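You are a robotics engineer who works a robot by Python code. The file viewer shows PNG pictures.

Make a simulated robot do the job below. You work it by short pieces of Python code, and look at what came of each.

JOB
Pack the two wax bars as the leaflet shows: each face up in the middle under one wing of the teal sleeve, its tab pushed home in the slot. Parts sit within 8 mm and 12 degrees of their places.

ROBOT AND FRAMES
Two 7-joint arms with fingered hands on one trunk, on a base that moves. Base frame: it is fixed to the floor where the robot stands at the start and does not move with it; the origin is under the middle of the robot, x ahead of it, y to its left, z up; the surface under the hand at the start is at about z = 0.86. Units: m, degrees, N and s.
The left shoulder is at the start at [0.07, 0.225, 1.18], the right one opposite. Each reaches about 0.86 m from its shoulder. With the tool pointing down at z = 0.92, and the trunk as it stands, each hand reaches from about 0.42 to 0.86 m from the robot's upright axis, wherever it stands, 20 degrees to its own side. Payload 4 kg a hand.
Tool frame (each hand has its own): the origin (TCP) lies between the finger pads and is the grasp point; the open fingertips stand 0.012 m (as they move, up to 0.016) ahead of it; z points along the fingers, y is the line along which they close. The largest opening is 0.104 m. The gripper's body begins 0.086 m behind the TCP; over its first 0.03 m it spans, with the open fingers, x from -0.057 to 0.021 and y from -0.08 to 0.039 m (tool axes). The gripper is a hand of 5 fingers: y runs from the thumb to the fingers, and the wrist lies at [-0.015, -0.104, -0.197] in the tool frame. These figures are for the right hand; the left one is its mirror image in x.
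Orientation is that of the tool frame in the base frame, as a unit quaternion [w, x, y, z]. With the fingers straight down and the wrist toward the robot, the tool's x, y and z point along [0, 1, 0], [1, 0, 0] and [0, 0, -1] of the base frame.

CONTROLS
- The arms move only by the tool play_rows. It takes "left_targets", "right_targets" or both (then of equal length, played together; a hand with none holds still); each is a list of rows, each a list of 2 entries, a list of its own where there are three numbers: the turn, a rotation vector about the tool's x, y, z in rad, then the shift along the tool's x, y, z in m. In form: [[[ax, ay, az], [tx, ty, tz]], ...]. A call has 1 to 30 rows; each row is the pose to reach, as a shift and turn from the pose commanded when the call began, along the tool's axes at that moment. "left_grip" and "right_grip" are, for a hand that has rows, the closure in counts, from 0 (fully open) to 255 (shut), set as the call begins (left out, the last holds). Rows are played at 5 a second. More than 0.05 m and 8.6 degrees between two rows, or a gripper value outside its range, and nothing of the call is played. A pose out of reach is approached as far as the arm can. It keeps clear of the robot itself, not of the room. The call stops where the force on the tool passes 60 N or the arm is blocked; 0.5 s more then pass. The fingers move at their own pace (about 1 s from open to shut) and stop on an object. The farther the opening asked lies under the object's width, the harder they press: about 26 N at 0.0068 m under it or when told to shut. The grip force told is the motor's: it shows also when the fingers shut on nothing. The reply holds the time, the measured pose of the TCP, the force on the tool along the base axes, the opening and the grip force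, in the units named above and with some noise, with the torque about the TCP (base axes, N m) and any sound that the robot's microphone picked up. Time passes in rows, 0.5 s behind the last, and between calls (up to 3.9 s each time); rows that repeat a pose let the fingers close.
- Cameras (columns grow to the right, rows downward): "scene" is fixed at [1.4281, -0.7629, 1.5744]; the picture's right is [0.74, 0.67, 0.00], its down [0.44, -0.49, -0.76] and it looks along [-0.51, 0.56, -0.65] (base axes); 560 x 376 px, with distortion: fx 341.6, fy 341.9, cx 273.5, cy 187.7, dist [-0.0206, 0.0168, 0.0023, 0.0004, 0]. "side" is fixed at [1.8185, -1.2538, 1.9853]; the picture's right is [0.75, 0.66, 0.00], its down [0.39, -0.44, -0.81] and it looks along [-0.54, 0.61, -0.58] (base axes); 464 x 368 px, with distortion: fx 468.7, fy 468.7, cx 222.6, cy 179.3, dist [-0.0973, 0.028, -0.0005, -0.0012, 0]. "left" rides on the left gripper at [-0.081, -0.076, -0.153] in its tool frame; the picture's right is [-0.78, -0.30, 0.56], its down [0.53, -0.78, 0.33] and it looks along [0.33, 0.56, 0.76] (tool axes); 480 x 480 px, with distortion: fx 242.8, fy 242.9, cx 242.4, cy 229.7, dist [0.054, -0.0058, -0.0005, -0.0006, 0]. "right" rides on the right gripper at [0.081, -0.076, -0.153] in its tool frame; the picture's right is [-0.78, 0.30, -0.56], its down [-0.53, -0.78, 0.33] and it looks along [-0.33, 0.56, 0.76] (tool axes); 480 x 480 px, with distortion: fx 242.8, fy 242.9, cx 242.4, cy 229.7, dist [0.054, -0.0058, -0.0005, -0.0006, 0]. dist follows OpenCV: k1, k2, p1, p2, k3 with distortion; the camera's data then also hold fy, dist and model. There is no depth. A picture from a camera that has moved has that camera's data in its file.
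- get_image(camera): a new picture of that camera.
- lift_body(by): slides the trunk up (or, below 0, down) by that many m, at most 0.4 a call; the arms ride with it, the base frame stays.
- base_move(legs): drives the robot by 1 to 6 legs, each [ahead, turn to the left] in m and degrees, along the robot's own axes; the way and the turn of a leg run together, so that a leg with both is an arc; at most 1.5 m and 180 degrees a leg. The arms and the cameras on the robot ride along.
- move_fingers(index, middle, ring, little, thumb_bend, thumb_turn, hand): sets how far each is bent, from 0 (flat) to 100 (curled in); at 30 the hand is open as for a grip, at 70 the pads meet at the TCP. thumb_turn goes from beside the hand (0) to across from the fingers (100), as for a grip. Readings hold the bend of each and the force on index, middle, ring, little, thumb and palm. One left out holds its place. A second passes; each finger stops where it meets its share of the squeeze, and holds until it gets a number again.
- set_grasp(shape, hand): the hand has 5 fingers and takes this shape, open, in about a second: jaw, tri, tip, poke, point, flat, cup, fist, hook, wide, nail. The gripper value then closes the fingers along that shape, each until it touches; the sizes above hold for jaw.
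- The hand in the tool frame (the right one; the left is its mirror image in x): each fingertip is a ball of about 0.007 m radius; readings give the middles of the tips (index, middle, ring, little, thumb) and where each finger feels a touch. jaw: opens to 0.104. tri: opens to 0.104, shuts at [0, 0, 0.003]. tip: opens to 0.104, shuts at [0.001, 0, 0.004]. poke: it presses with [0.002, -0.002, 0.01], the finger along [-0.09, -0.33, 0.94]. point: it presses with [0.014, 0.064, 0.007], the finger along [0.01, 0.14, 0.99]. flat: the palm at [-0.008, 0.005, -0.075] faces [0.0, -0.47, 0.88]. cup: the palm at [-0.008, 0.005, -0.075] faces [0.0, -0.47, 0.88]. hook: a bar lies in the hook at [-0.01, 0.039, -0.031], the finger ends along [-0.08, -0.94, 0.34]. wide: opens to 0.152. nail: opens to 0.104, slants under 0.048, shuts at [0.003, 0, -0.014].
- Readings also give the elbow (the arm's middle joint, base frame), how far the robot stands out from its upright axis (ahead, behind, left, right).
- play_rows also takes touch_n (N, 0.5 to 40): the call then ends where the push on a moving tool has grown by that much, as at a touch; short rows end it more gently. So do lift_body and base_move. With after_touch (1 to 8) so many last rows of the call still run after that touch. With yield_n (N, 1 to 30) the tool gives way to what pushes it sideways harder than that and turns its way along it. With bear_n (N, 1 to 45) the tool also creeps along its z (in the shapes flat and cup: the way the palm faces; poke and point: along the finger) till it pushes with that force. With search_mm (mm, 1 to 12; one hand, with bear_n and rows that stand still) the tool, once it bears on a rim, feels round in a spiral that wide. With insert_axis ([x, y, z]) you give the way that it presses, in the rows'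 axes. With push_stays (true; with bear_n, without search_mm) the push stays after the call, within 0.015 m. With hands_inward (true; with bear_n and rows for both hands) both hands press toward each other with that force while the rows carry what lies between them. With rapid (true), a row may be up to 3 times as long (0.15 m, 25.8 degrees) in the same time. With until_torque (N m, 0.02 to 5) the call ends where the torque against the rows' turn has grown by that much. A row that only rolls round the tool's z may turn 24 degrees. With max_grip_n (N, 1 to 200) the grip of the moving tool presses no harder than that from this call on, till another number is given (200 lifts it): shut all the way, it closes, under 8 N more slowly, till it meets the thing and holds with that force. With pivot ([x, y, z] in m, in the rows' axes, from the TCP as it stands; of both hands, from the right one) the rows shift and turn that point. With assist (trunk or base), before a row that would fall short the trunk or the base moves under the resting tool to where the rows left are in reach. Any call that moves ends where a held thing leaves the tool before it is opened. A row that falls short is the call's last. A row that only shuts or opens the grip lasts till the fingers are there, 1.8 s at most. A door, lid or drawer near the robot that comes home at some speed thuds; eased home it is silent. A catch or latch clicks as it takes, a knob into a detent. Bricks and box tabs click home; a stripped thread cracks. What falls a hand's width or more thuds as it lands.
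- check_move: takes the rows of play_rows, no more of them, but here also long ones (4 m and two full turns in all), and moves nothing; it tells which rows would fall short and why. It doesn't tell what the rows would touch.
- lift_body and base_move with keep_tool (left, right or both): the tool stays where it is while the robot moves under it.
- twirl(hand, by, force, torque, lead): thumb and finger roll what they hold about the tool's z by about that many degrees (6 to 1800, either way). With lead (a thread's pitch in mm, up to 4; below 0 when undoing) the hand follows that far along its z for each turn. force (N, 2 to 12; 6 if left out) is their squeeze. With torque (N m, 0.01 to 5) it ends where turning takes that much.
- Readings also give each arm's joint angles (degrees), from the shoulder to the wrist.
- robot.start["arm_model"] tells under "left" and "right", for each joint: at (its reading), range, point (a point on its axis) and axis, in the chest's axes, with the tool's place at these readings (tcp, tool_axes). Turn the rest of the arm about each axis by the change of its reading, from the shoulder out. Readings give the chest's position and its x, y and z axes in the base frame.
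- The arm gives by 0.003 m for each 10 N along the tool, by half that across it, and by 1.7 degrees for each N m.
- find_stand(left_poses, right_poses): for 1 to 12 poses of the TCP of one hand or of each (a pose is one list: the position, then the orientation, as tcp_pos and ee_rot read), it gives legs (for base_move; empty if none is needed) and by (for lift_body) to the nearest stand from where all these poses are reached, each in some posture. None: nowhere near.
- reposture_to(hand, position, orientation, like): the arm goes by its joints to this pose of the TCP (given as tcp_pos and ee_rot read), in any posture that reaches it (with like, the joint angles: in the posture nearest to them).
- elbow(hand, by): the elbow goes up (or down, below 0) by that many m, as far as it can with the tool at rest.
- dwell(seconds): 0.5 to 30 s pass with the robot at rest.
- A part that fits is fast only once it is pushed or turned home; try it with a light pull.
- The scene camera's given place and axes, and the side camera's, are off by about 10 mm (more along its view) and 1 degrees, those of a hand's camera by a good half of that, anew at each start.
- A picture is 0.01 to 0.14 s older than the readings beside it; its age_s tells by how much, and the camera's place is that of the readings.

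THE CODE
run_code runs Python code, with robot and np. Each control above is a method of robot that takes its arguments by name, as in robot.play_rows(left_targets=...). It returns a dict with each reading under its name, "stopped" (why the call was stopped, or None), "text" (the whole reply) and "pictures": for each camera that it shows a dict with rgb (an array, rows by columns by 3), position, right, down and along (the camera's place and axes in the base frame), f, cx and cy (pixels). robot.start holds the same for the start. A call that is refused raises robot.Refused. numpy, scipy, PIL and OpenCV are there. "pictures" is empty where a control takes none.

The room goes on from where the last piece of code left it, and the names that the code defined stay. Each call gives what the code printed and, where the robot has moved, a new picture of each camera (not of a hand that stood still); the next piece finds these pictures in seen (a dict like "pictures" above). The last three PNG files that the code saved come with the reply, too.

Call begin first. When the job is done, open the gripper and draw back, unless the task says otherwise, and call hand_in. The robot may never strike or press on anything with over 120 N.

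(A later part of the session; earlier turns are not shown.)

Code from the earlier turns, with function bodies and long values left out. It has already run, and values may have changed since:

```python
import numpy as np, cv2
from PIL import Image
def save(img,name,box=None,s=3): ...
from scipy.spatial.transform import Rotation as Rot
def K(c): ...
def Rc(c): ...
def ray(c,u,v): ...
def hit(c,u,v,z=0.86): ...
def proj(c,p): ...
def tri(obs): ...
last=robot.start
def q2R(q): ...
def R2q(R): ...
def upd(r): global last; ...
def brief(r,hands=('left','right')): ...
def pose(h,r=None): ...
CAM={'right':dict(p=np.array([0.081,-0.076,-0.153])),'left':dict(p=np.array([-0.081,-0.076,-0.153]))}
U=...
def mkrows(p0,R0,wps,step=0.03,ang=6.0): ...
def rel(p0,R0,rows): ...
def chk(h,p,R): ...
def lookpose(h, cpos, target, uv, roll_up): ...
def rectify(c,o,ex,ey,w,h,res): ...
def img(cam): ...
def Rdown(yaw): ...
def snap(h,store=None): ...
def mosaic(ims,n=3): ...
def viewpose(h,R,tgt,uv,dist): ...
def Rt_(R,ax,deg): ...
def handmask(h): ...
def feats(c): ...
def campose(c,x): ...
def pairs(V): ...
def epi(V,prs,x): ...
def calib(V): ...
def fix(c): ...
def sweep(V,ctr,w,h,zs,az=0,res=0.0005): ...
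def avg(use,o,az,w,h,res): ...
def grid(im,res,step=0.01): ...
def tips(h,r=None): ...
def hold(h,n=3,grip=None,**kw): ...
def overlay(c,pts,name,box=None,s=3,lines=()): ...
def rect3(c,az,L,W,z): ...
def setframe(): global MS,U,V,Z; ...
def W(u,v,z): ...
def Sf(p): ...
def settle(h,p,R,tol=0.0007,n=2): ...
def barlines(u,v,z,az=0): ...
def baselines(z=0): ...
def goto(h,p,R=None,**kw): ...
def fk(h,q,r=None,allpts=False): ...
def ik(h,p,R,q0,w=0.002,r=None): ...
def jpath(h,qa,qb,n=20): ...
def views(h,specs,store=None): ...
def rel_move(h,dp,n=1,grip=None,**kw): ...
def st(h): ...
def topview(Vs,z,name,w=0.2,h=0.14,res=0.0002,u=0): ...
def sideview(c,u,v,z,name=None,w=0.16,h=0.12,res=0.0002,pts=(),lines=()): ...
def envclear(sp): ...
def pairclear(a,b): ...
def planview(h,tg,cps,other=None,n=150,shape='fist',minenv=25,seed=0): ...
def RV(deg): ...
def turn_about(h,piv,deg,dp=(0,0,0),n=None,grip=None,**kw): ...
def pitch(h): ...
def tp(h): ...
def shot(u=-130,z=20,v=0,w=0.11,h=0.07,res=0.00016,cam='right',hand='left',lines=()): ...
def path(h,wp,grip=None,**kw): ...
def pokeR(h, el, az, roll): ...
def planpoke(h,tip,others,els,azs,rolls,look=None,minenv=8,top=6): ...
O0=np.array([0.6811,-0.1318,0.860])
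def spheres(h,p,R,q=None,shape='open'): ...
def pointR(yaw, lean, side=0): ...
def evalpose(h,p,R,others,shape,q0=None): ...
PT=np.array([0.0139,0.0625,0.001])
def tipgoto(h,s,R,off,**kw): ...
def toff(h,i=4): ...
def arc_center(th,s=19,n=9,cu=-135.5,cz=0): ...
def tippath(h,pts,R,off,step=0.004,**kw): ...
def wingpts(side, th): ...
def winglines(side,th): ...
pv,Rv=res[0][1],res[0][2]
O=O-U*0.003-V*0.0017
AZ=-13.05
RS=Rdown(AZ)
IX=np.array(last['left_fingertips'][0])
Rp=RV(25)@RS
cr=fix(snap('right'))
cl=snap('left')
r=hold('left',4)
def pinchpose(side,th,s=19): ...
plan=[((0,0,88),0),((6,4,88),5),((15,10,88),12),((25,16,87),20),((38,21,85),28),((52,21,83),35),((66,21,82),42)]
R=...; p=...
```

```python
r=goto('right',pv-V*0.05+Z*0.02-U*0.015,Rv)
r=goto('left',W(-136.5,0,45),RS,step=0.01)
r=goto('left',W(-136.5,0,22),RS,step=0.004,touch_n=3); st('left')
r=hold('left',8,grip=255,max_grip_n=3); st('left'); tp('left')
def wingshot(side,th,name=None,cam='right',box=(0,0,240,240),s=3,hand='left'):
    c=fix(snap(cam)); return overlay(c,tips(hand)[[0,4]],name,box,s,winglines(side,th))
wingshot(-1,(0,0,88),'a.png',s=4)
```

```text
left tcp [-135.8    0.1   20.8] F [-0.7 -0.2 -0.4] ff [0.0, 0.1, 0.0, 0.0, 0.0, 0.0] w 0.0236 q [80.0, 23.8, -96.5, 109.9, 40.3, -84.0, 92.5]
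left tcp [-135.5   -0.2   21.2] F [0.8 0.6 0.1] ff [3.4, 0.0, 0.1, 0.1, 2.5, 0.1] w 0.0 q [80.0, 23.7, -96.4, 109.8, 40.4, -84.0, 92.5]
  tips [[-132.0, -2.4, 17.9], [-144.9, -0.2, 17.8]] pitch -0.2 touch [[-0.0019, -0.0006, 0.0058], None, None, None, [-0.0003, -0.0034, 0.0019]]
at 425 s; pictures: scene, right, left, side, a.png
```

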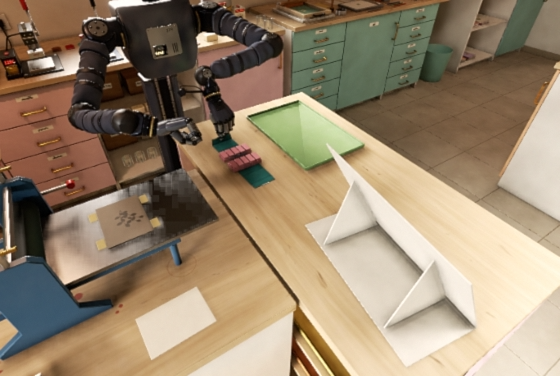

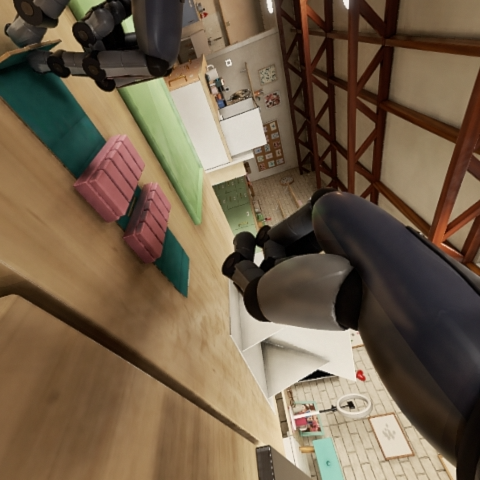

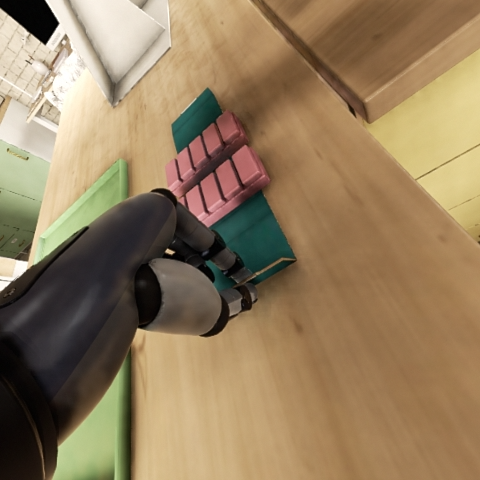

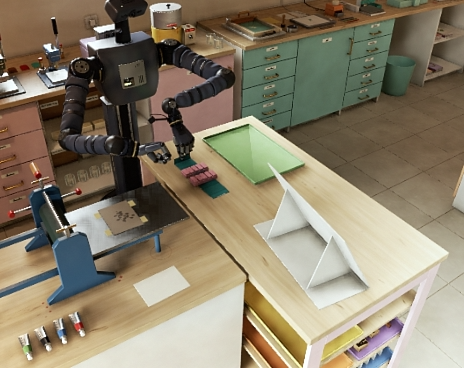

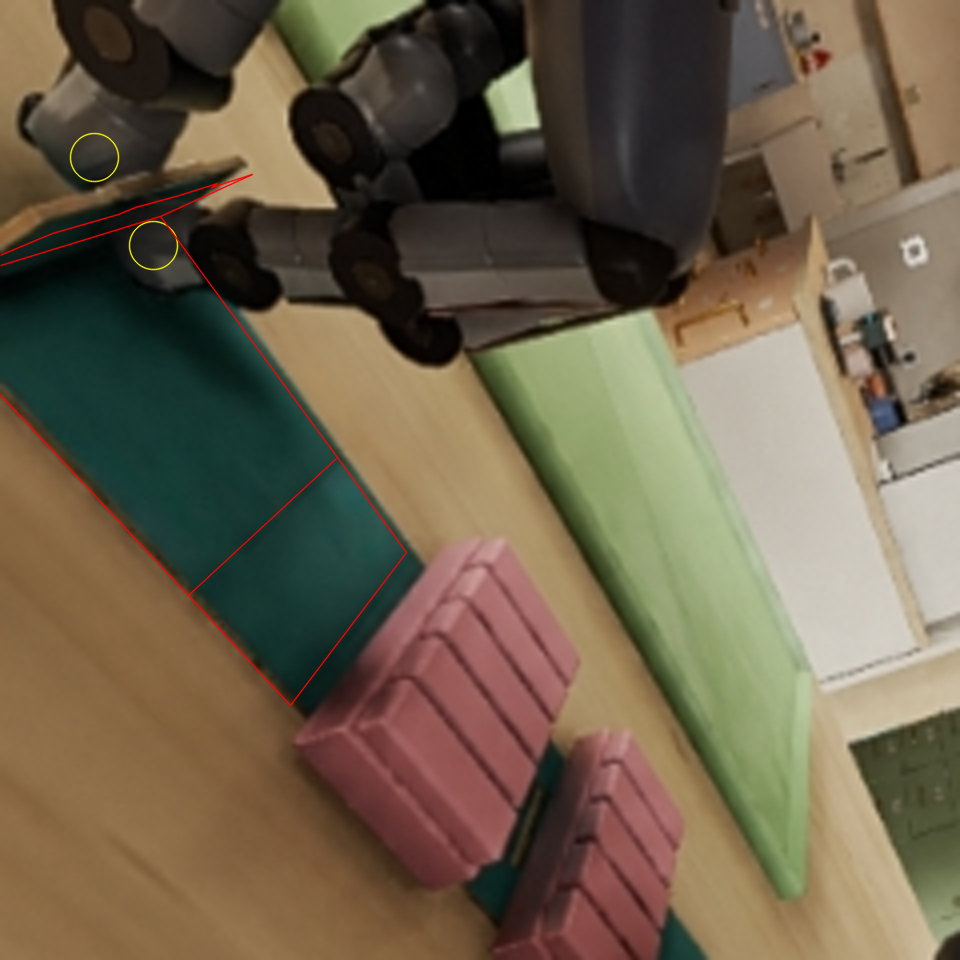

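```python
PO=np.array([0,-0.002,0.004]); RVv=lambda d:RV(d)
def runplan(h,side,plan,s,off,step=0.006,ang=3):
    w=[]
    for th,pt in plan:
        pp=pinchpose(side,th,s); R=RV(pt)@RS; w.append((W(pp[0],0,pp[1])-R@off,R))
    return goto(h,w[-1][0],w[-1][1],via=w[:-1],step=step,ang=ang)
r=runplan('left',-1,plan[1:4],17.5,PO); st('left'); tp('left')
wingshot(-1,plan[3][0],'a.png',s=4)
```

```text
left tcp [-107.2   -1.3   63.3] F [-0.6  0.2  0.8] ff [2.8, 0.0, 0.0, 0.1, 2.9, 0.0] w 0.0 q [83.6, 20.2, -86.8, 89.8, 68.1, -85.1, 71.2]
  tips [[-105.1, -3.5, 59.0], [-117.3, -1.3, 63.4]] pitch 20.2 touch [[-0.002, -0.0013, 0.0029], None, None, None, [0.0008, -0.0034, 0.0041]]
at 427 s; pictures: scene, left, side, a.png
```

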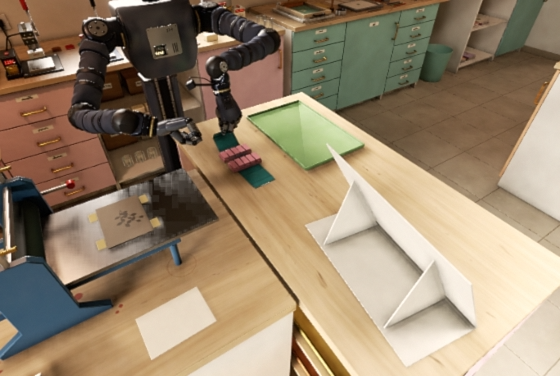

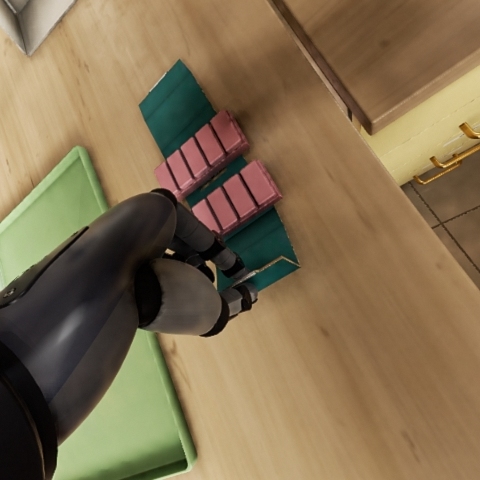

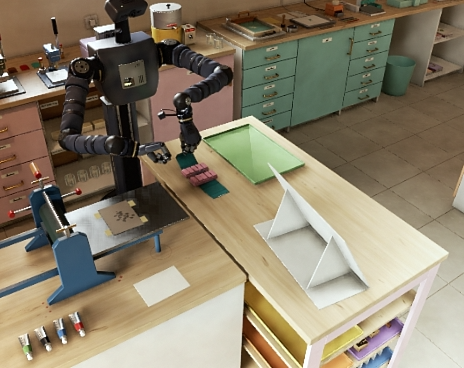

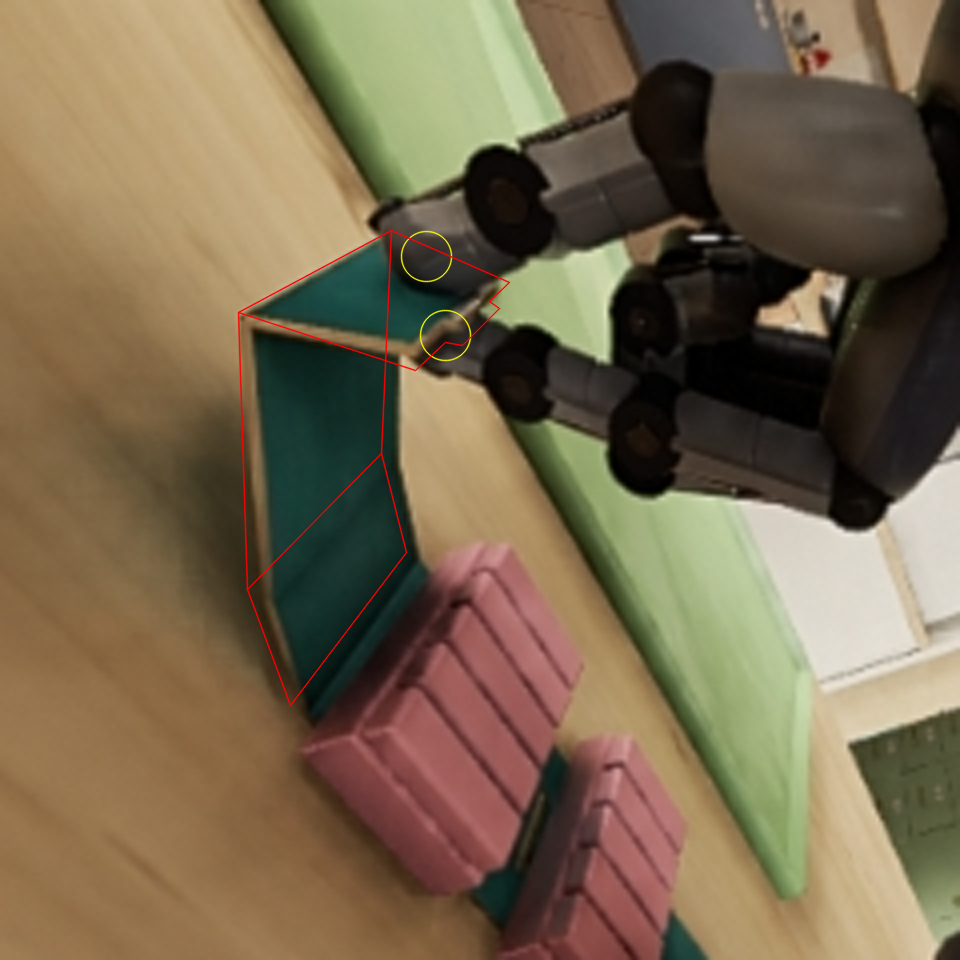

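```python
O=O+U*0.0025
plan=[((38,19,83),28),((52,19,81),35),((66,19,80),42)]
r=runplan('left',-1,plan,17.5,PO); st('left'); tp('left')
wingshot(-1,plan[-1][0],'a.png',s=4)
```

```text
left tcp [-53.4  -0.9  79.1] F [-0.1 -0.1 -0.6] ff [2.7, 0.0, 0.0, 0.1, 3.1, 0.1] w 0.0 q [85.3, 2.6, -82.1, 42.3, 83.9, -95.4, 40.4]
  tips [[-53.0, -3.0, 74.3], [-62.8, -0.9, 82.9]] pitch 41.7 touch [[-0.0016, -0.0012, 0.0019], None, None, None, [0.0001, -0.0047, 0.0036]]
at 430 s; pictures: scene, left, side, a.png
```

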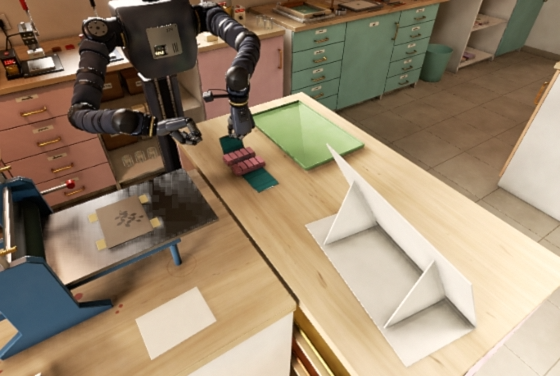

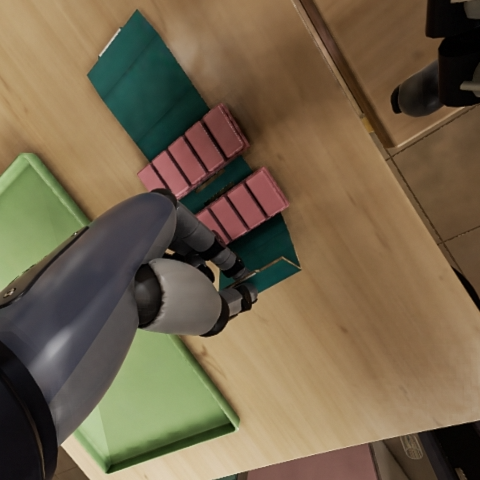

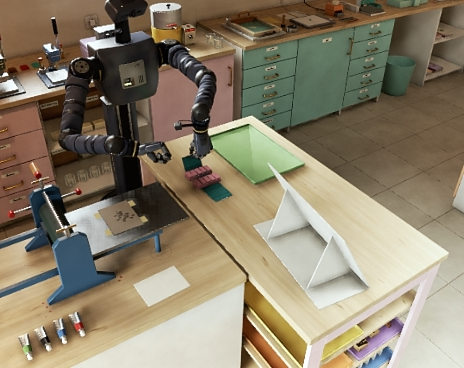

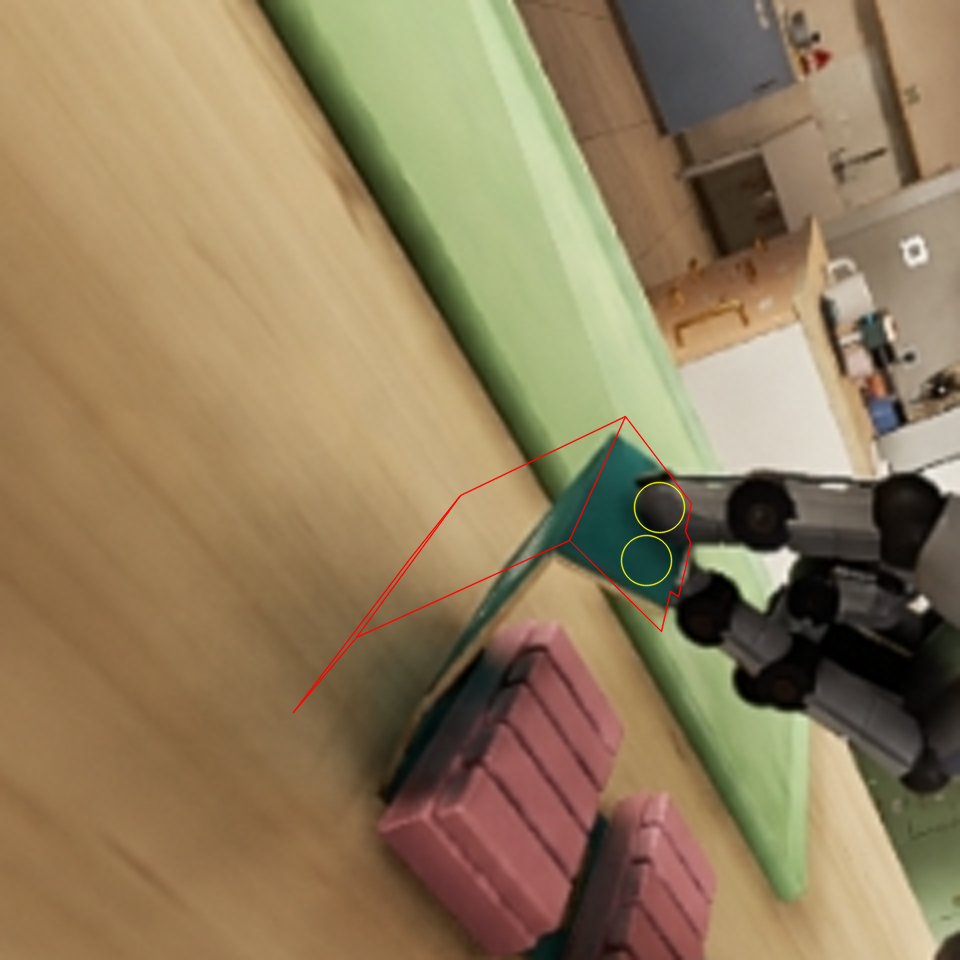

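```python
w=[]
for (u,z,pt) in [(-75,74,35),(-95,66,27),(-115,55,18),(-135,45,12),(-146,42,10)]:
    R=RV(pt)@RS; w.append((W(u,0,z)-R@PO,R))
r=goto('left',w[-1][0],w[-1][1],via=w[:-1],step=0.005,ang=3); st('left'); tp('left')
wingshot(-1,(12,8,88),'a.png',s=4)
cl=snap('left'); topview([cl],0.3,'b.png',w=0.36,h=0.14,res=0.00025,u=0)
```

```text
left tcp [-143.9    3.    45.7] F [ 0.4 -0.8 -0.7] ff [3.3, 0.0, 0.0, 0.1, 2.8, 0.0] w 0.0 q [83.1, 23.8, -91.4, 105.4, 56.1, -85.0, 85.1]
  tips [[-141.1, 0.8, 41.8], [-152.7, 3.2, 45.2]] pitch 10.4 touch [[-0.0008, -0.0007, 0.0041], None, None, None, [0.0, -0.0028, 0.003]]
at 435 s; pictures: scene, left, side, a.png, b.png
```

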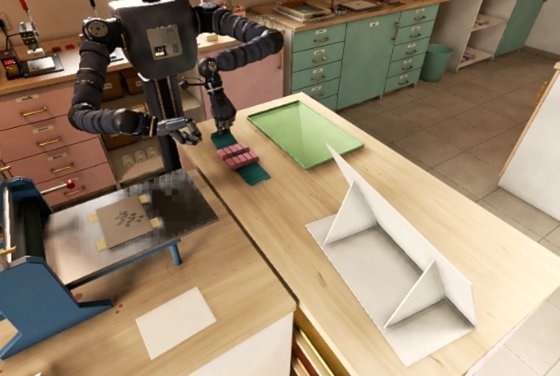

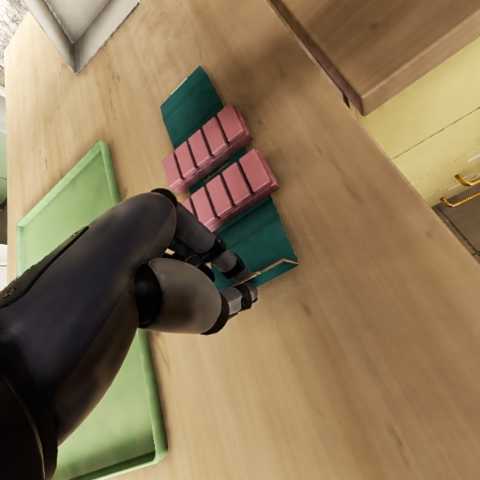

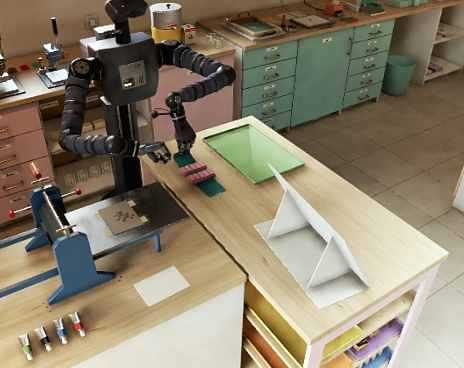

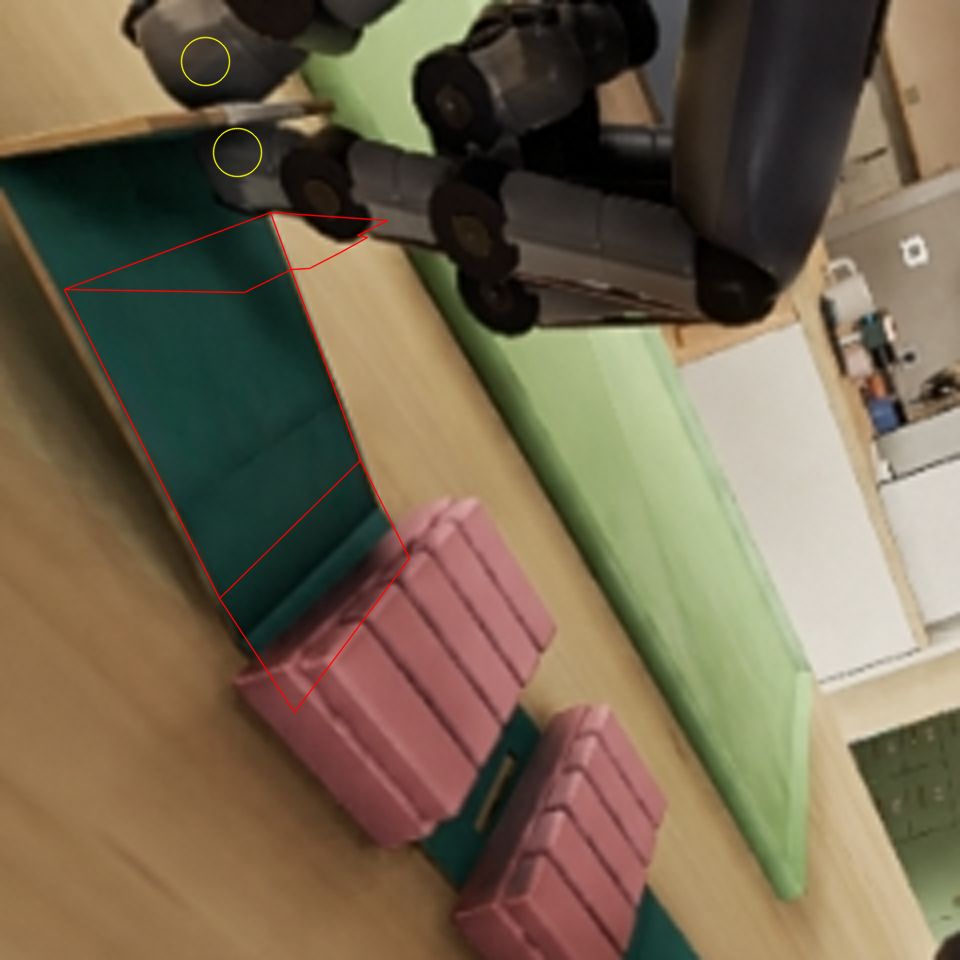

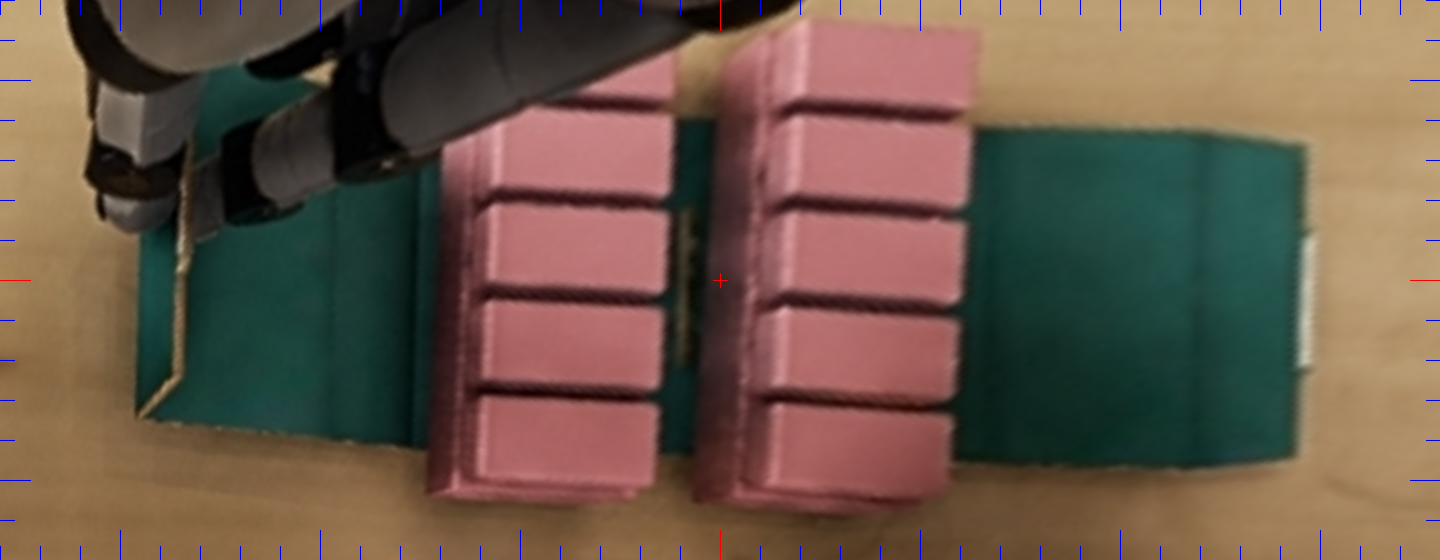

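```python
O=O-U*0.0165-V*0.0015; AZ=-14.45; setframe(); RS=Rdown(AZ)
print(Sf(O0),Sf(pose('left')[0]))
oth=[]
for th,pt in [((38,19,83),28),((66,19,80),42)]:
    pp=pinchpose(-1,th,17.5); R=RV(pt)@RS; p=W(pp[0],0,pp[1])-R@PO; q,_,_=ik('left',p,R,last['left_joint angles'],w=0.02); oth.append(spheres('left',p,R,q,'open'))
for ut in (95,110):
 for yaw in (55,65,75,85):
  for lean in (0,8):
    R=pointR(yaw,lean); p=W(ut,-10,7)-R@PT; e=evalpose('right',p,R,oth,'point'); print(ut,yaw,lean,e[0].round(),[float(x) for x in e[1:]],'cam',Sf(p+R@CAM['right']['p']).round(),'wrist',Sf(p+R@np.array([-0.015,-0.104,-0.197])).round())
c=fix(seen['right']|dict(hand='right')) if False else None
print(Sf(np.array([[0.8804,-0.3817,0.9025],[0.5511,-0.6074,0.9804]])))
```

```text
[11.8679  5.0713  0.    ] [-127.5185    1.3725   45.7   ]
95 55 0 [ 66.  10. -51.  46.  68. -63. -32.] [0.0, 0.0, 24.0, 17.0, 33.0] cam [-39. -85. 161.] wrist [  23. -163.  205.]
95 55 8 [ 60.  13. -47.  52.  70. -57. -35.] [0.0, 0.0, 18.0, 43.0, 36.0] cam [ -51. -101.  140.] wrist [   8. -184.  180.]
95 65 0 [ 71.   4. -51.  29.  78. -66. -53.] [0.0, 0.0, 24.0, 32.0, 27.0] cam [ -24. -107.  161.] wrist [  51. -173.  205.]
95 65 8 [ 66.   8. -48.  36.  82. -61. -56.] [0.0, 0.0, 18.0, 49.0, 31.0] cam [ -33. -125.  140.] wrist [  40. -197.  180.]
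95 75 0 [ 78.  -3. -50.   7.  84. -68. -75.] [7.7, 2.4, 24.0, 27.0, 5.0] cam [  -6. -126.  161.] wrist [  80. -178.  205.]
95 75 8 [ 76.  -1. -44.   7.  88. -67. -81.] [5.8, 1.8, 19.0, 54.0, 5.0] cam [ -11. -146.  140.] wrist [  73. -203.  180.]
95 85 0 [ 78.  -3. -50.   7.  85. -70. -84.] [20.9, 6.4, 24.0, 28.0, 5.0] cam [  16. -142.  161.] wrist [ 109. -178.  205.]
95 85 8 [ 76.  -1. -48.   7.  92. -69. -89.] [21.1, 6.4, 19.0, 56.0, 5.0] cam [  14. -162.  140.] wrist [ 107. -204.  180.]
110 55 0 [ 69.   7. -52.  38.  71. -62. -37.] [0.0, 0.0, 24.0, 22.0, 30.0] cam [-24. -85. 161.] wrist [  38. -163.  205.]
110 55 8 [ 63.  10. -48.  45.  73. -56. -39.] [0.0, 0.0, 18.0, 49.0, 33.0] cam [ -36. -101.  140.] wrist [  23. -184.  180.]
110 65 0 [ 78.  -4. -50.   8.  81. -64. -65.] [1.6, 0.5, 24.0, 23.0, 6.0] cam [  -9. -107.  161.] wrist [  66. -173.  205.]
110 65 8 [ 71.   3. -47.  22.  84. -61. -64.] [0.0, 0.0, 19.0, 58.0, 20.0] cam [ -18. -125.  140.] wrist [  55. -197.  180.]
110 75 0 [ 78.  -3. -49.   7.  83. -66. -75.] [14.6, 4.4, 24.0, 27.0, 5.0] cam [   9. -126.  161.] wrist [  95. -178.  205.]
110 75 8 [ 76.  -2. -45.   7.  88. -64. -81.] [12.8, 3.8, 19.0, 56.0, 5.0] cam [   4. -146.  140.] wrist [  88. -203.  180.]
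110 85 0 [ 78.  -3. -49.   7.  84. -68. -84.] [28.0, 8.5, 24.0, 28.0, 5.0] cam [  31. -142.  161.] wrist [ 124. -178.  205.]
110 85 8 [ 76.  -1. -49.   7.  93. -67. -89.] [28.1, 8.5, 19.0, 55.0, 5.0] cam [  29. -162.  140.] wrist [ 122. -204.  180.]
[[ 267.222  -187.1909   42.5   ]
 [   4.6592 -487.923   120.4   ]]
at 435 s; pictures: none, as the robot has not moved
```

```python
Rh=pointR(62,8)
p,R=pose('right'); r=goto('right',p+Z*0.03,R)
r=upd(robot.set_grasp(shape='point',hand='right')); print(r['right_fingertips'][0])
tipgoto('right',(95,-30,90),Rh,PT); st('right'); print(Sf(last['right_elbow']))
tipgoto('right',(95,-8,18),Rh,PT,step=0.01)
tipgoto('right',(95,-8,2),Rh,PT,step=0.002,touch_n=2)
r=hold('right',8,bear_n=8,push_stays=True); st('right'); tp('right'); print(Sf(last['right_elbow']))
cr=fix(snap('right')); overlay(cr,tips('left')[[0,4]],'a.png',(0,40,320,320),3.5,winglines(-1,(15,3,88))+baselines())
cl=snap('left'); topview([cl],0.3,'b.png',w=0.36,h=0.14,res=0.00025,u=0)
```

```text
[0.0141, 0.0647, -0.0008]
right tcp [ 77.9 -91.8  80.8] F [-0.1 -0.4  0.6] ff [0.0, 0.0, 0.0, 0.1, 0.0, 0.0] w 0.0001 q [69.5, 14.8, -47.9, 49.3, 79.3, -67.0, -42.3]
[-255.5726 -318.8102  211.    ]
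STOPPED stopped in row 9 (right hand): the force on the tool changed by as much as was asked; the commanded pose now lies on the row's line, as far along as the tool got
right tcp [ 77.1 -67.4  -5. ] F [-0.7  0.4  5.5] ff [6.2, 0.0, 0.0, 0.0, 0.0, 0.1] w 0.0958 q [64.1, 10.3, -49.4, 41.5, 80.7, -58.1, -49.6]
  tips [[95.9, -6.6, 5.7], [73.4, -35.9, 26.8]] pitch -4.0 touch [[0.0154, 0.063, 0.0037], None, None, None, None]
[-265.9091 -294.7277  174.5   ]
at 446 s; pictures: scene, right, side, a.png, b.png
```

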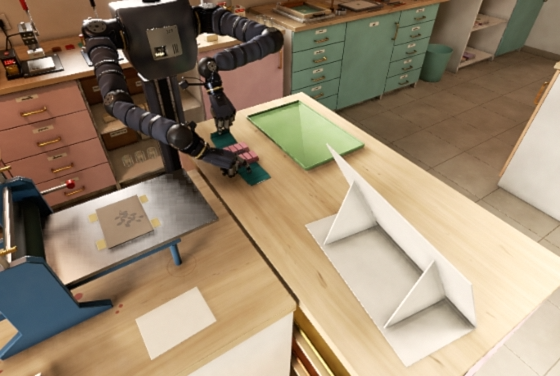

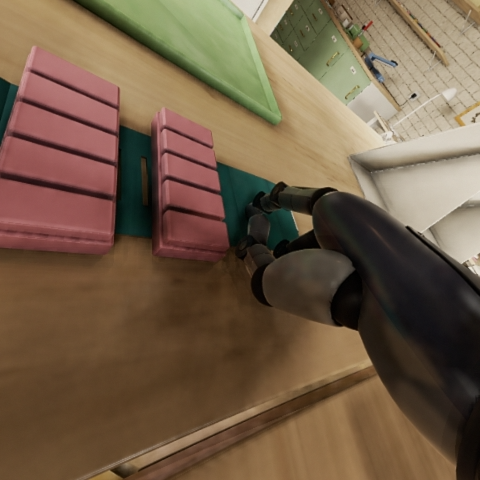

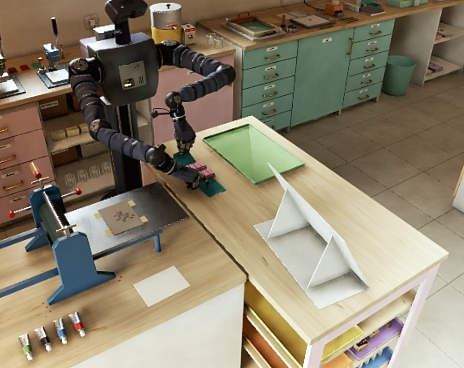

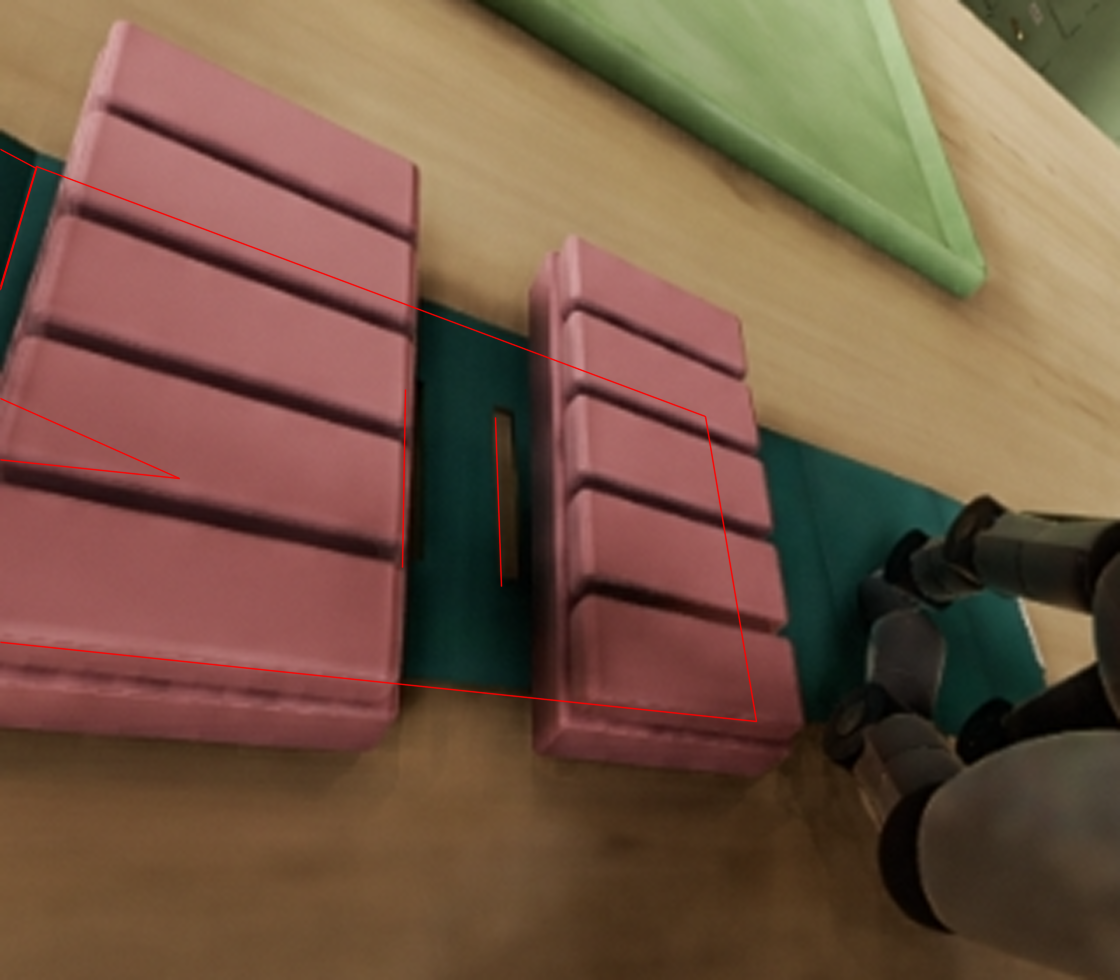

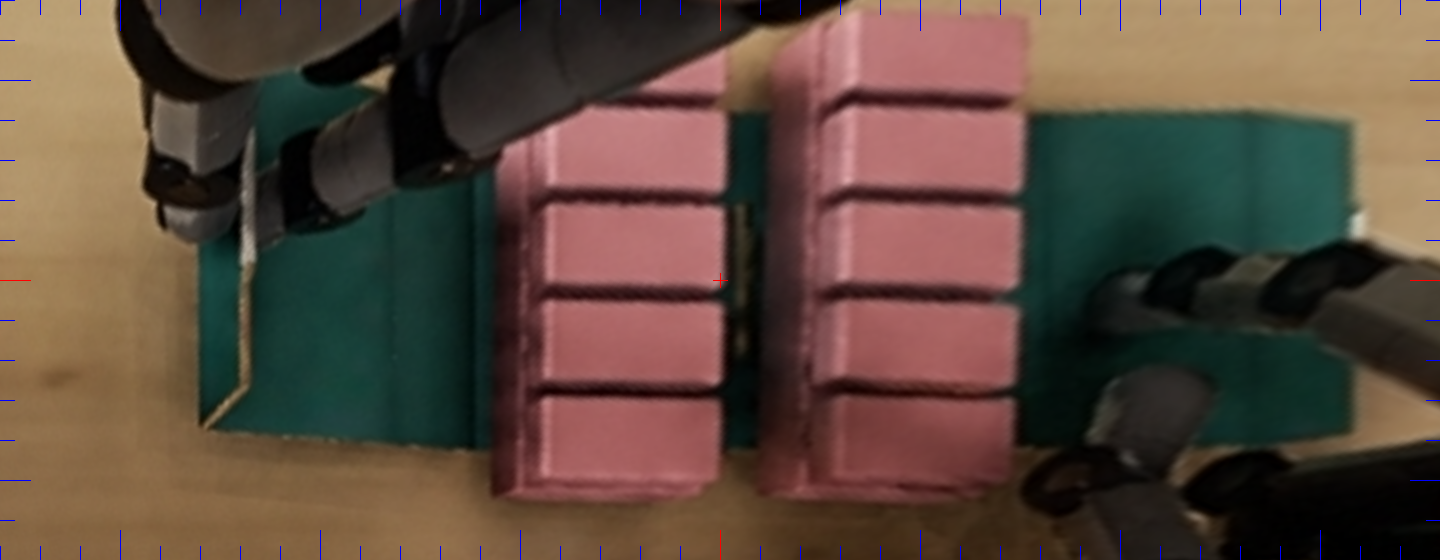

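```python
def snapn(h,n=5):
    cs=[snap(h) for i in range(n)]; c=dict(cs[0])
    c['pt']=np.mean([k['pt'] for k in cs],0); c['Rt']=Rot.from_matrix([k['Rt'] for k in cs]).mean().as_matrix()
    c['rgb']=np.mean([k['rgb'] for k in cs],0).round().astype(np.uint8)
    c['sd']=(np.std([k['pt'] for k in cs],0)*1000).round(2),np.degrees(np.std([Rot.from_matrix(c['Rt'].T@k['Rt']).as_rotvec() for k in cs],0)).round(2)
    return c
cl=snapn('left'); print(cl['sd']); cr=snapn('right'); print(cr['sd'])
a=grid(avg([fix(cl)],W(0,0,0.3),AZ,0.36,0.11,0.00025),0.00025); b=grid(avg([fix(cr)],W(0,0,0.3),AZ,0.36,0.11,0.00025),0.00025)
Image.fromarray(np.vstack([a,b])).save('a.png')
```

```text
(array([0., 0., 0.]), array([0., 0., 0.]))
(array([0., 0., 0.]), array([0., 0., 0.]))
at 446 s; pictures: a.png
```

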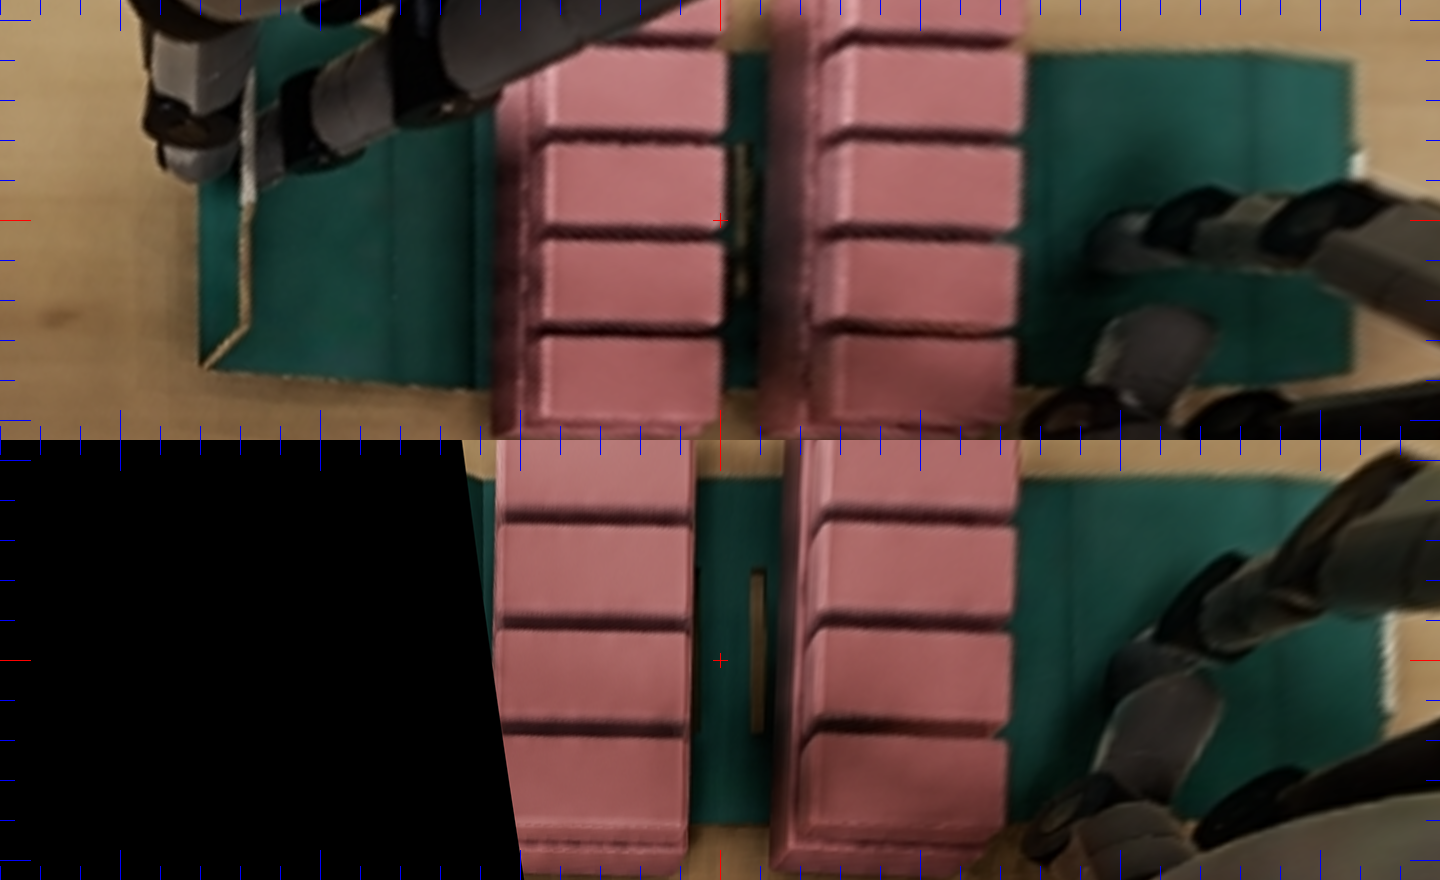

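```python
plan=[((25,12,87),18),((38,19,83),27),((52,21,81),35),((70,21,80),42)]
r=runplan('left',-1,plan,17.5,PO); st('left'); tp('left'); st('right')
a=wingshot(-1,plan[-1][0],None,'left',(180,180,360,340),4); b=wingshot(-1,plan[-1][0],None,'right',(0,0,260,320),2)
Image.fromarray(np.hstack([a,b])).save('a.png')
```

```text
left tcp [-45.8  -0.6  82.3] F [-0.2 -0.4  1.6] ff [3.5, 0.1, 0.1, 0.1, 5.7, 0.0] w 0.0 q [86.2, 4.1, -83.5, 45.8, 86.3, -95.4, 41.4]
  tips [[-45.4, -2.8, 77.5], [-56.9, -0.6, 86.9]] pitch 41.9 touch [[-0.0021, 0.0008, -0.0008], None, None, None, [-0.0003, -0.006, 0.0061]]
right tcp [ 77.6 -67.1  -4.5] F [-0.1 -1.2  7.4] ff [7.8, 0.0, 0.0, 0.1, 0.0, 0.0] w 0.0001 q [64.1, 10.1, -49.3, 41.2, 80.8, -58.0, -49.7]
at 450 s; pictures: scene, right, left, side, a.png
```

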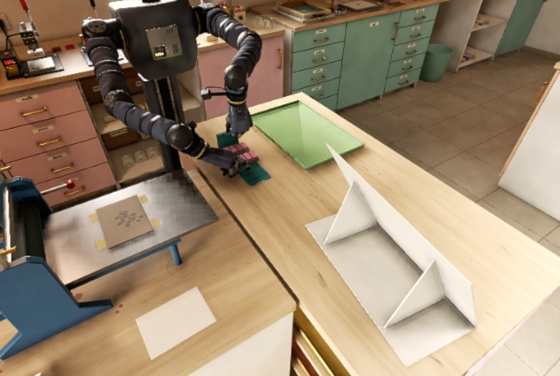

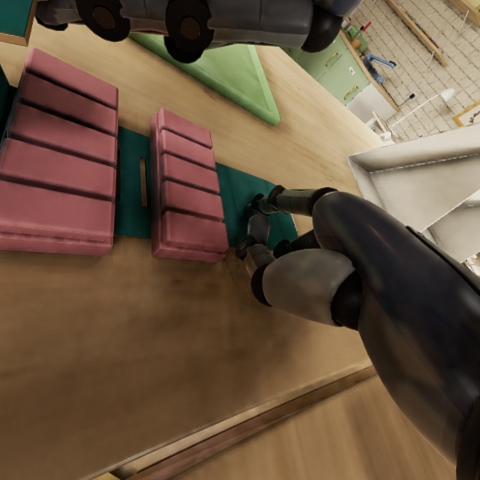

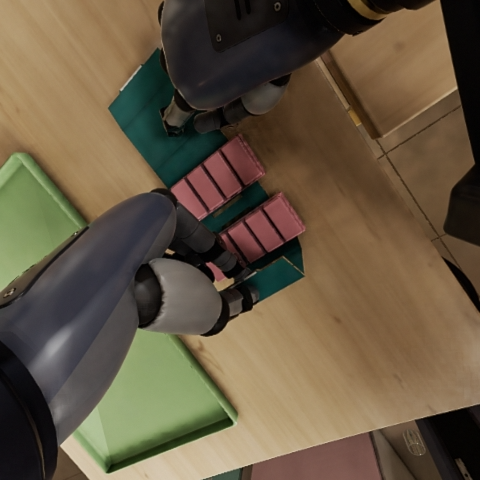

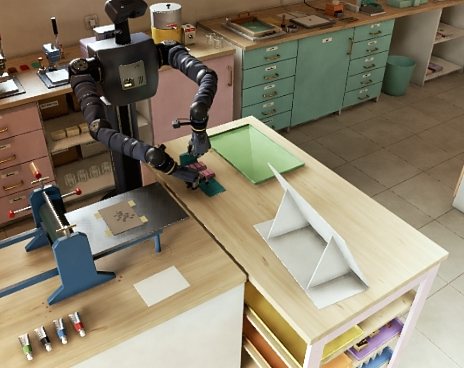

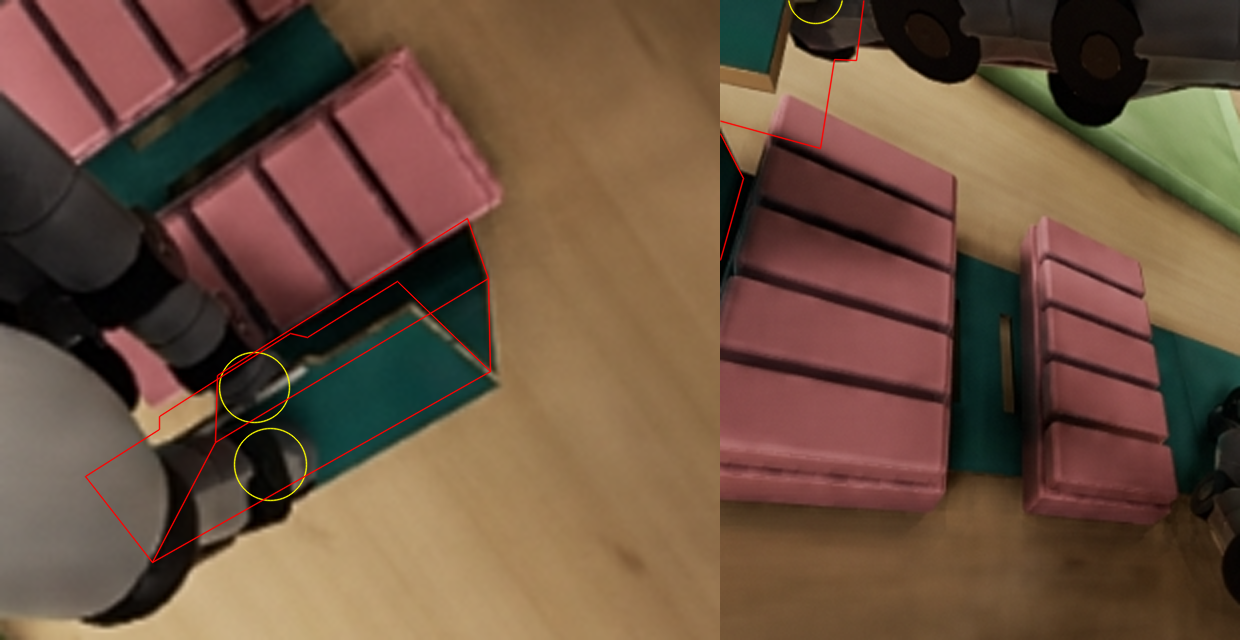

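```python
plan=[((58,14,82),36),((46,7,85),31),((37,2,88),28)]
r=runplan('left',-1,plan,17.5,PO); st('left')
r=hold('left',8,grip=190,max_grip_n=10); st('left')
p,R=pose('left'); r=goto('left',p-R[:,2]*0.03,R,step=0.006)
r=goto('left',W(-170,40,110),RS); r=upd(robot.set_grasp(shape='point',hand='left')); print(r['left_fingertips']); st('right')
Rv_=Rdown(AZ-50); pl=viewpose('left',Rv_,W(-80,0,25),(330,150),0.27); print(Sf(pl),evalpose('left',pl,Rv_,[spheres('right',*pose('right'),last['right_joint angles'],'point')],'point'))
r=goto('left',pl,Rv_); upd(robot.dwell(seconds=0.5))
wingshot(-1,(35,0,88),'a.png','left',(240,60,480,260),4)
```

```text
left tcp [-104.5   -1.8   61.8] F [-0.7  1.2  0.7] ff [2.6, 0.0, 0.1, 0.1, 4.1, 0.1] w 0.0 q [85.8, 18.5, -88.0, 84.2, 77.9, -87.0, 65.8]
left tcp [-104.2   -2.    61.6] F [-0.1  0.2 -0.3] ff [0.1, 0.0, 0.0, 0.1, 0.1, 0.1] w 0.0288 q [85.8, 18.5, -88.0, 84.2, 77.8, -86.9, 65.8]
[[-0.0143, 0.0641, -0.0009], [0.009, -0.0079, -0.0513], [0.0248, -0.0091, -0.0572], [0.0369, -0.0098, -0.0596], [-0.0184, 0.034, -0.0271]]
right tcp [ 77.7 -65.7  -3.7] F [-0.5 -1.2  7.4] ff [7.6, 0.0, 0.0, 0.0, 0.0, 0.0] w 0.096 q [64.3, 10.4, -49.3, 41.9, 80.7, -58.3, -49.1]
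[-56.4411 143.2741  79.2261] (array([ 76.1068,  49.2332, -75.7565,  95.8862,  84.932 , -57.6916,  -5.8308]), np.float64(0.0), np.float64(0.0), 89, 147, 48)
at 463 s; pictures: scene, right, left, side, a.png
```

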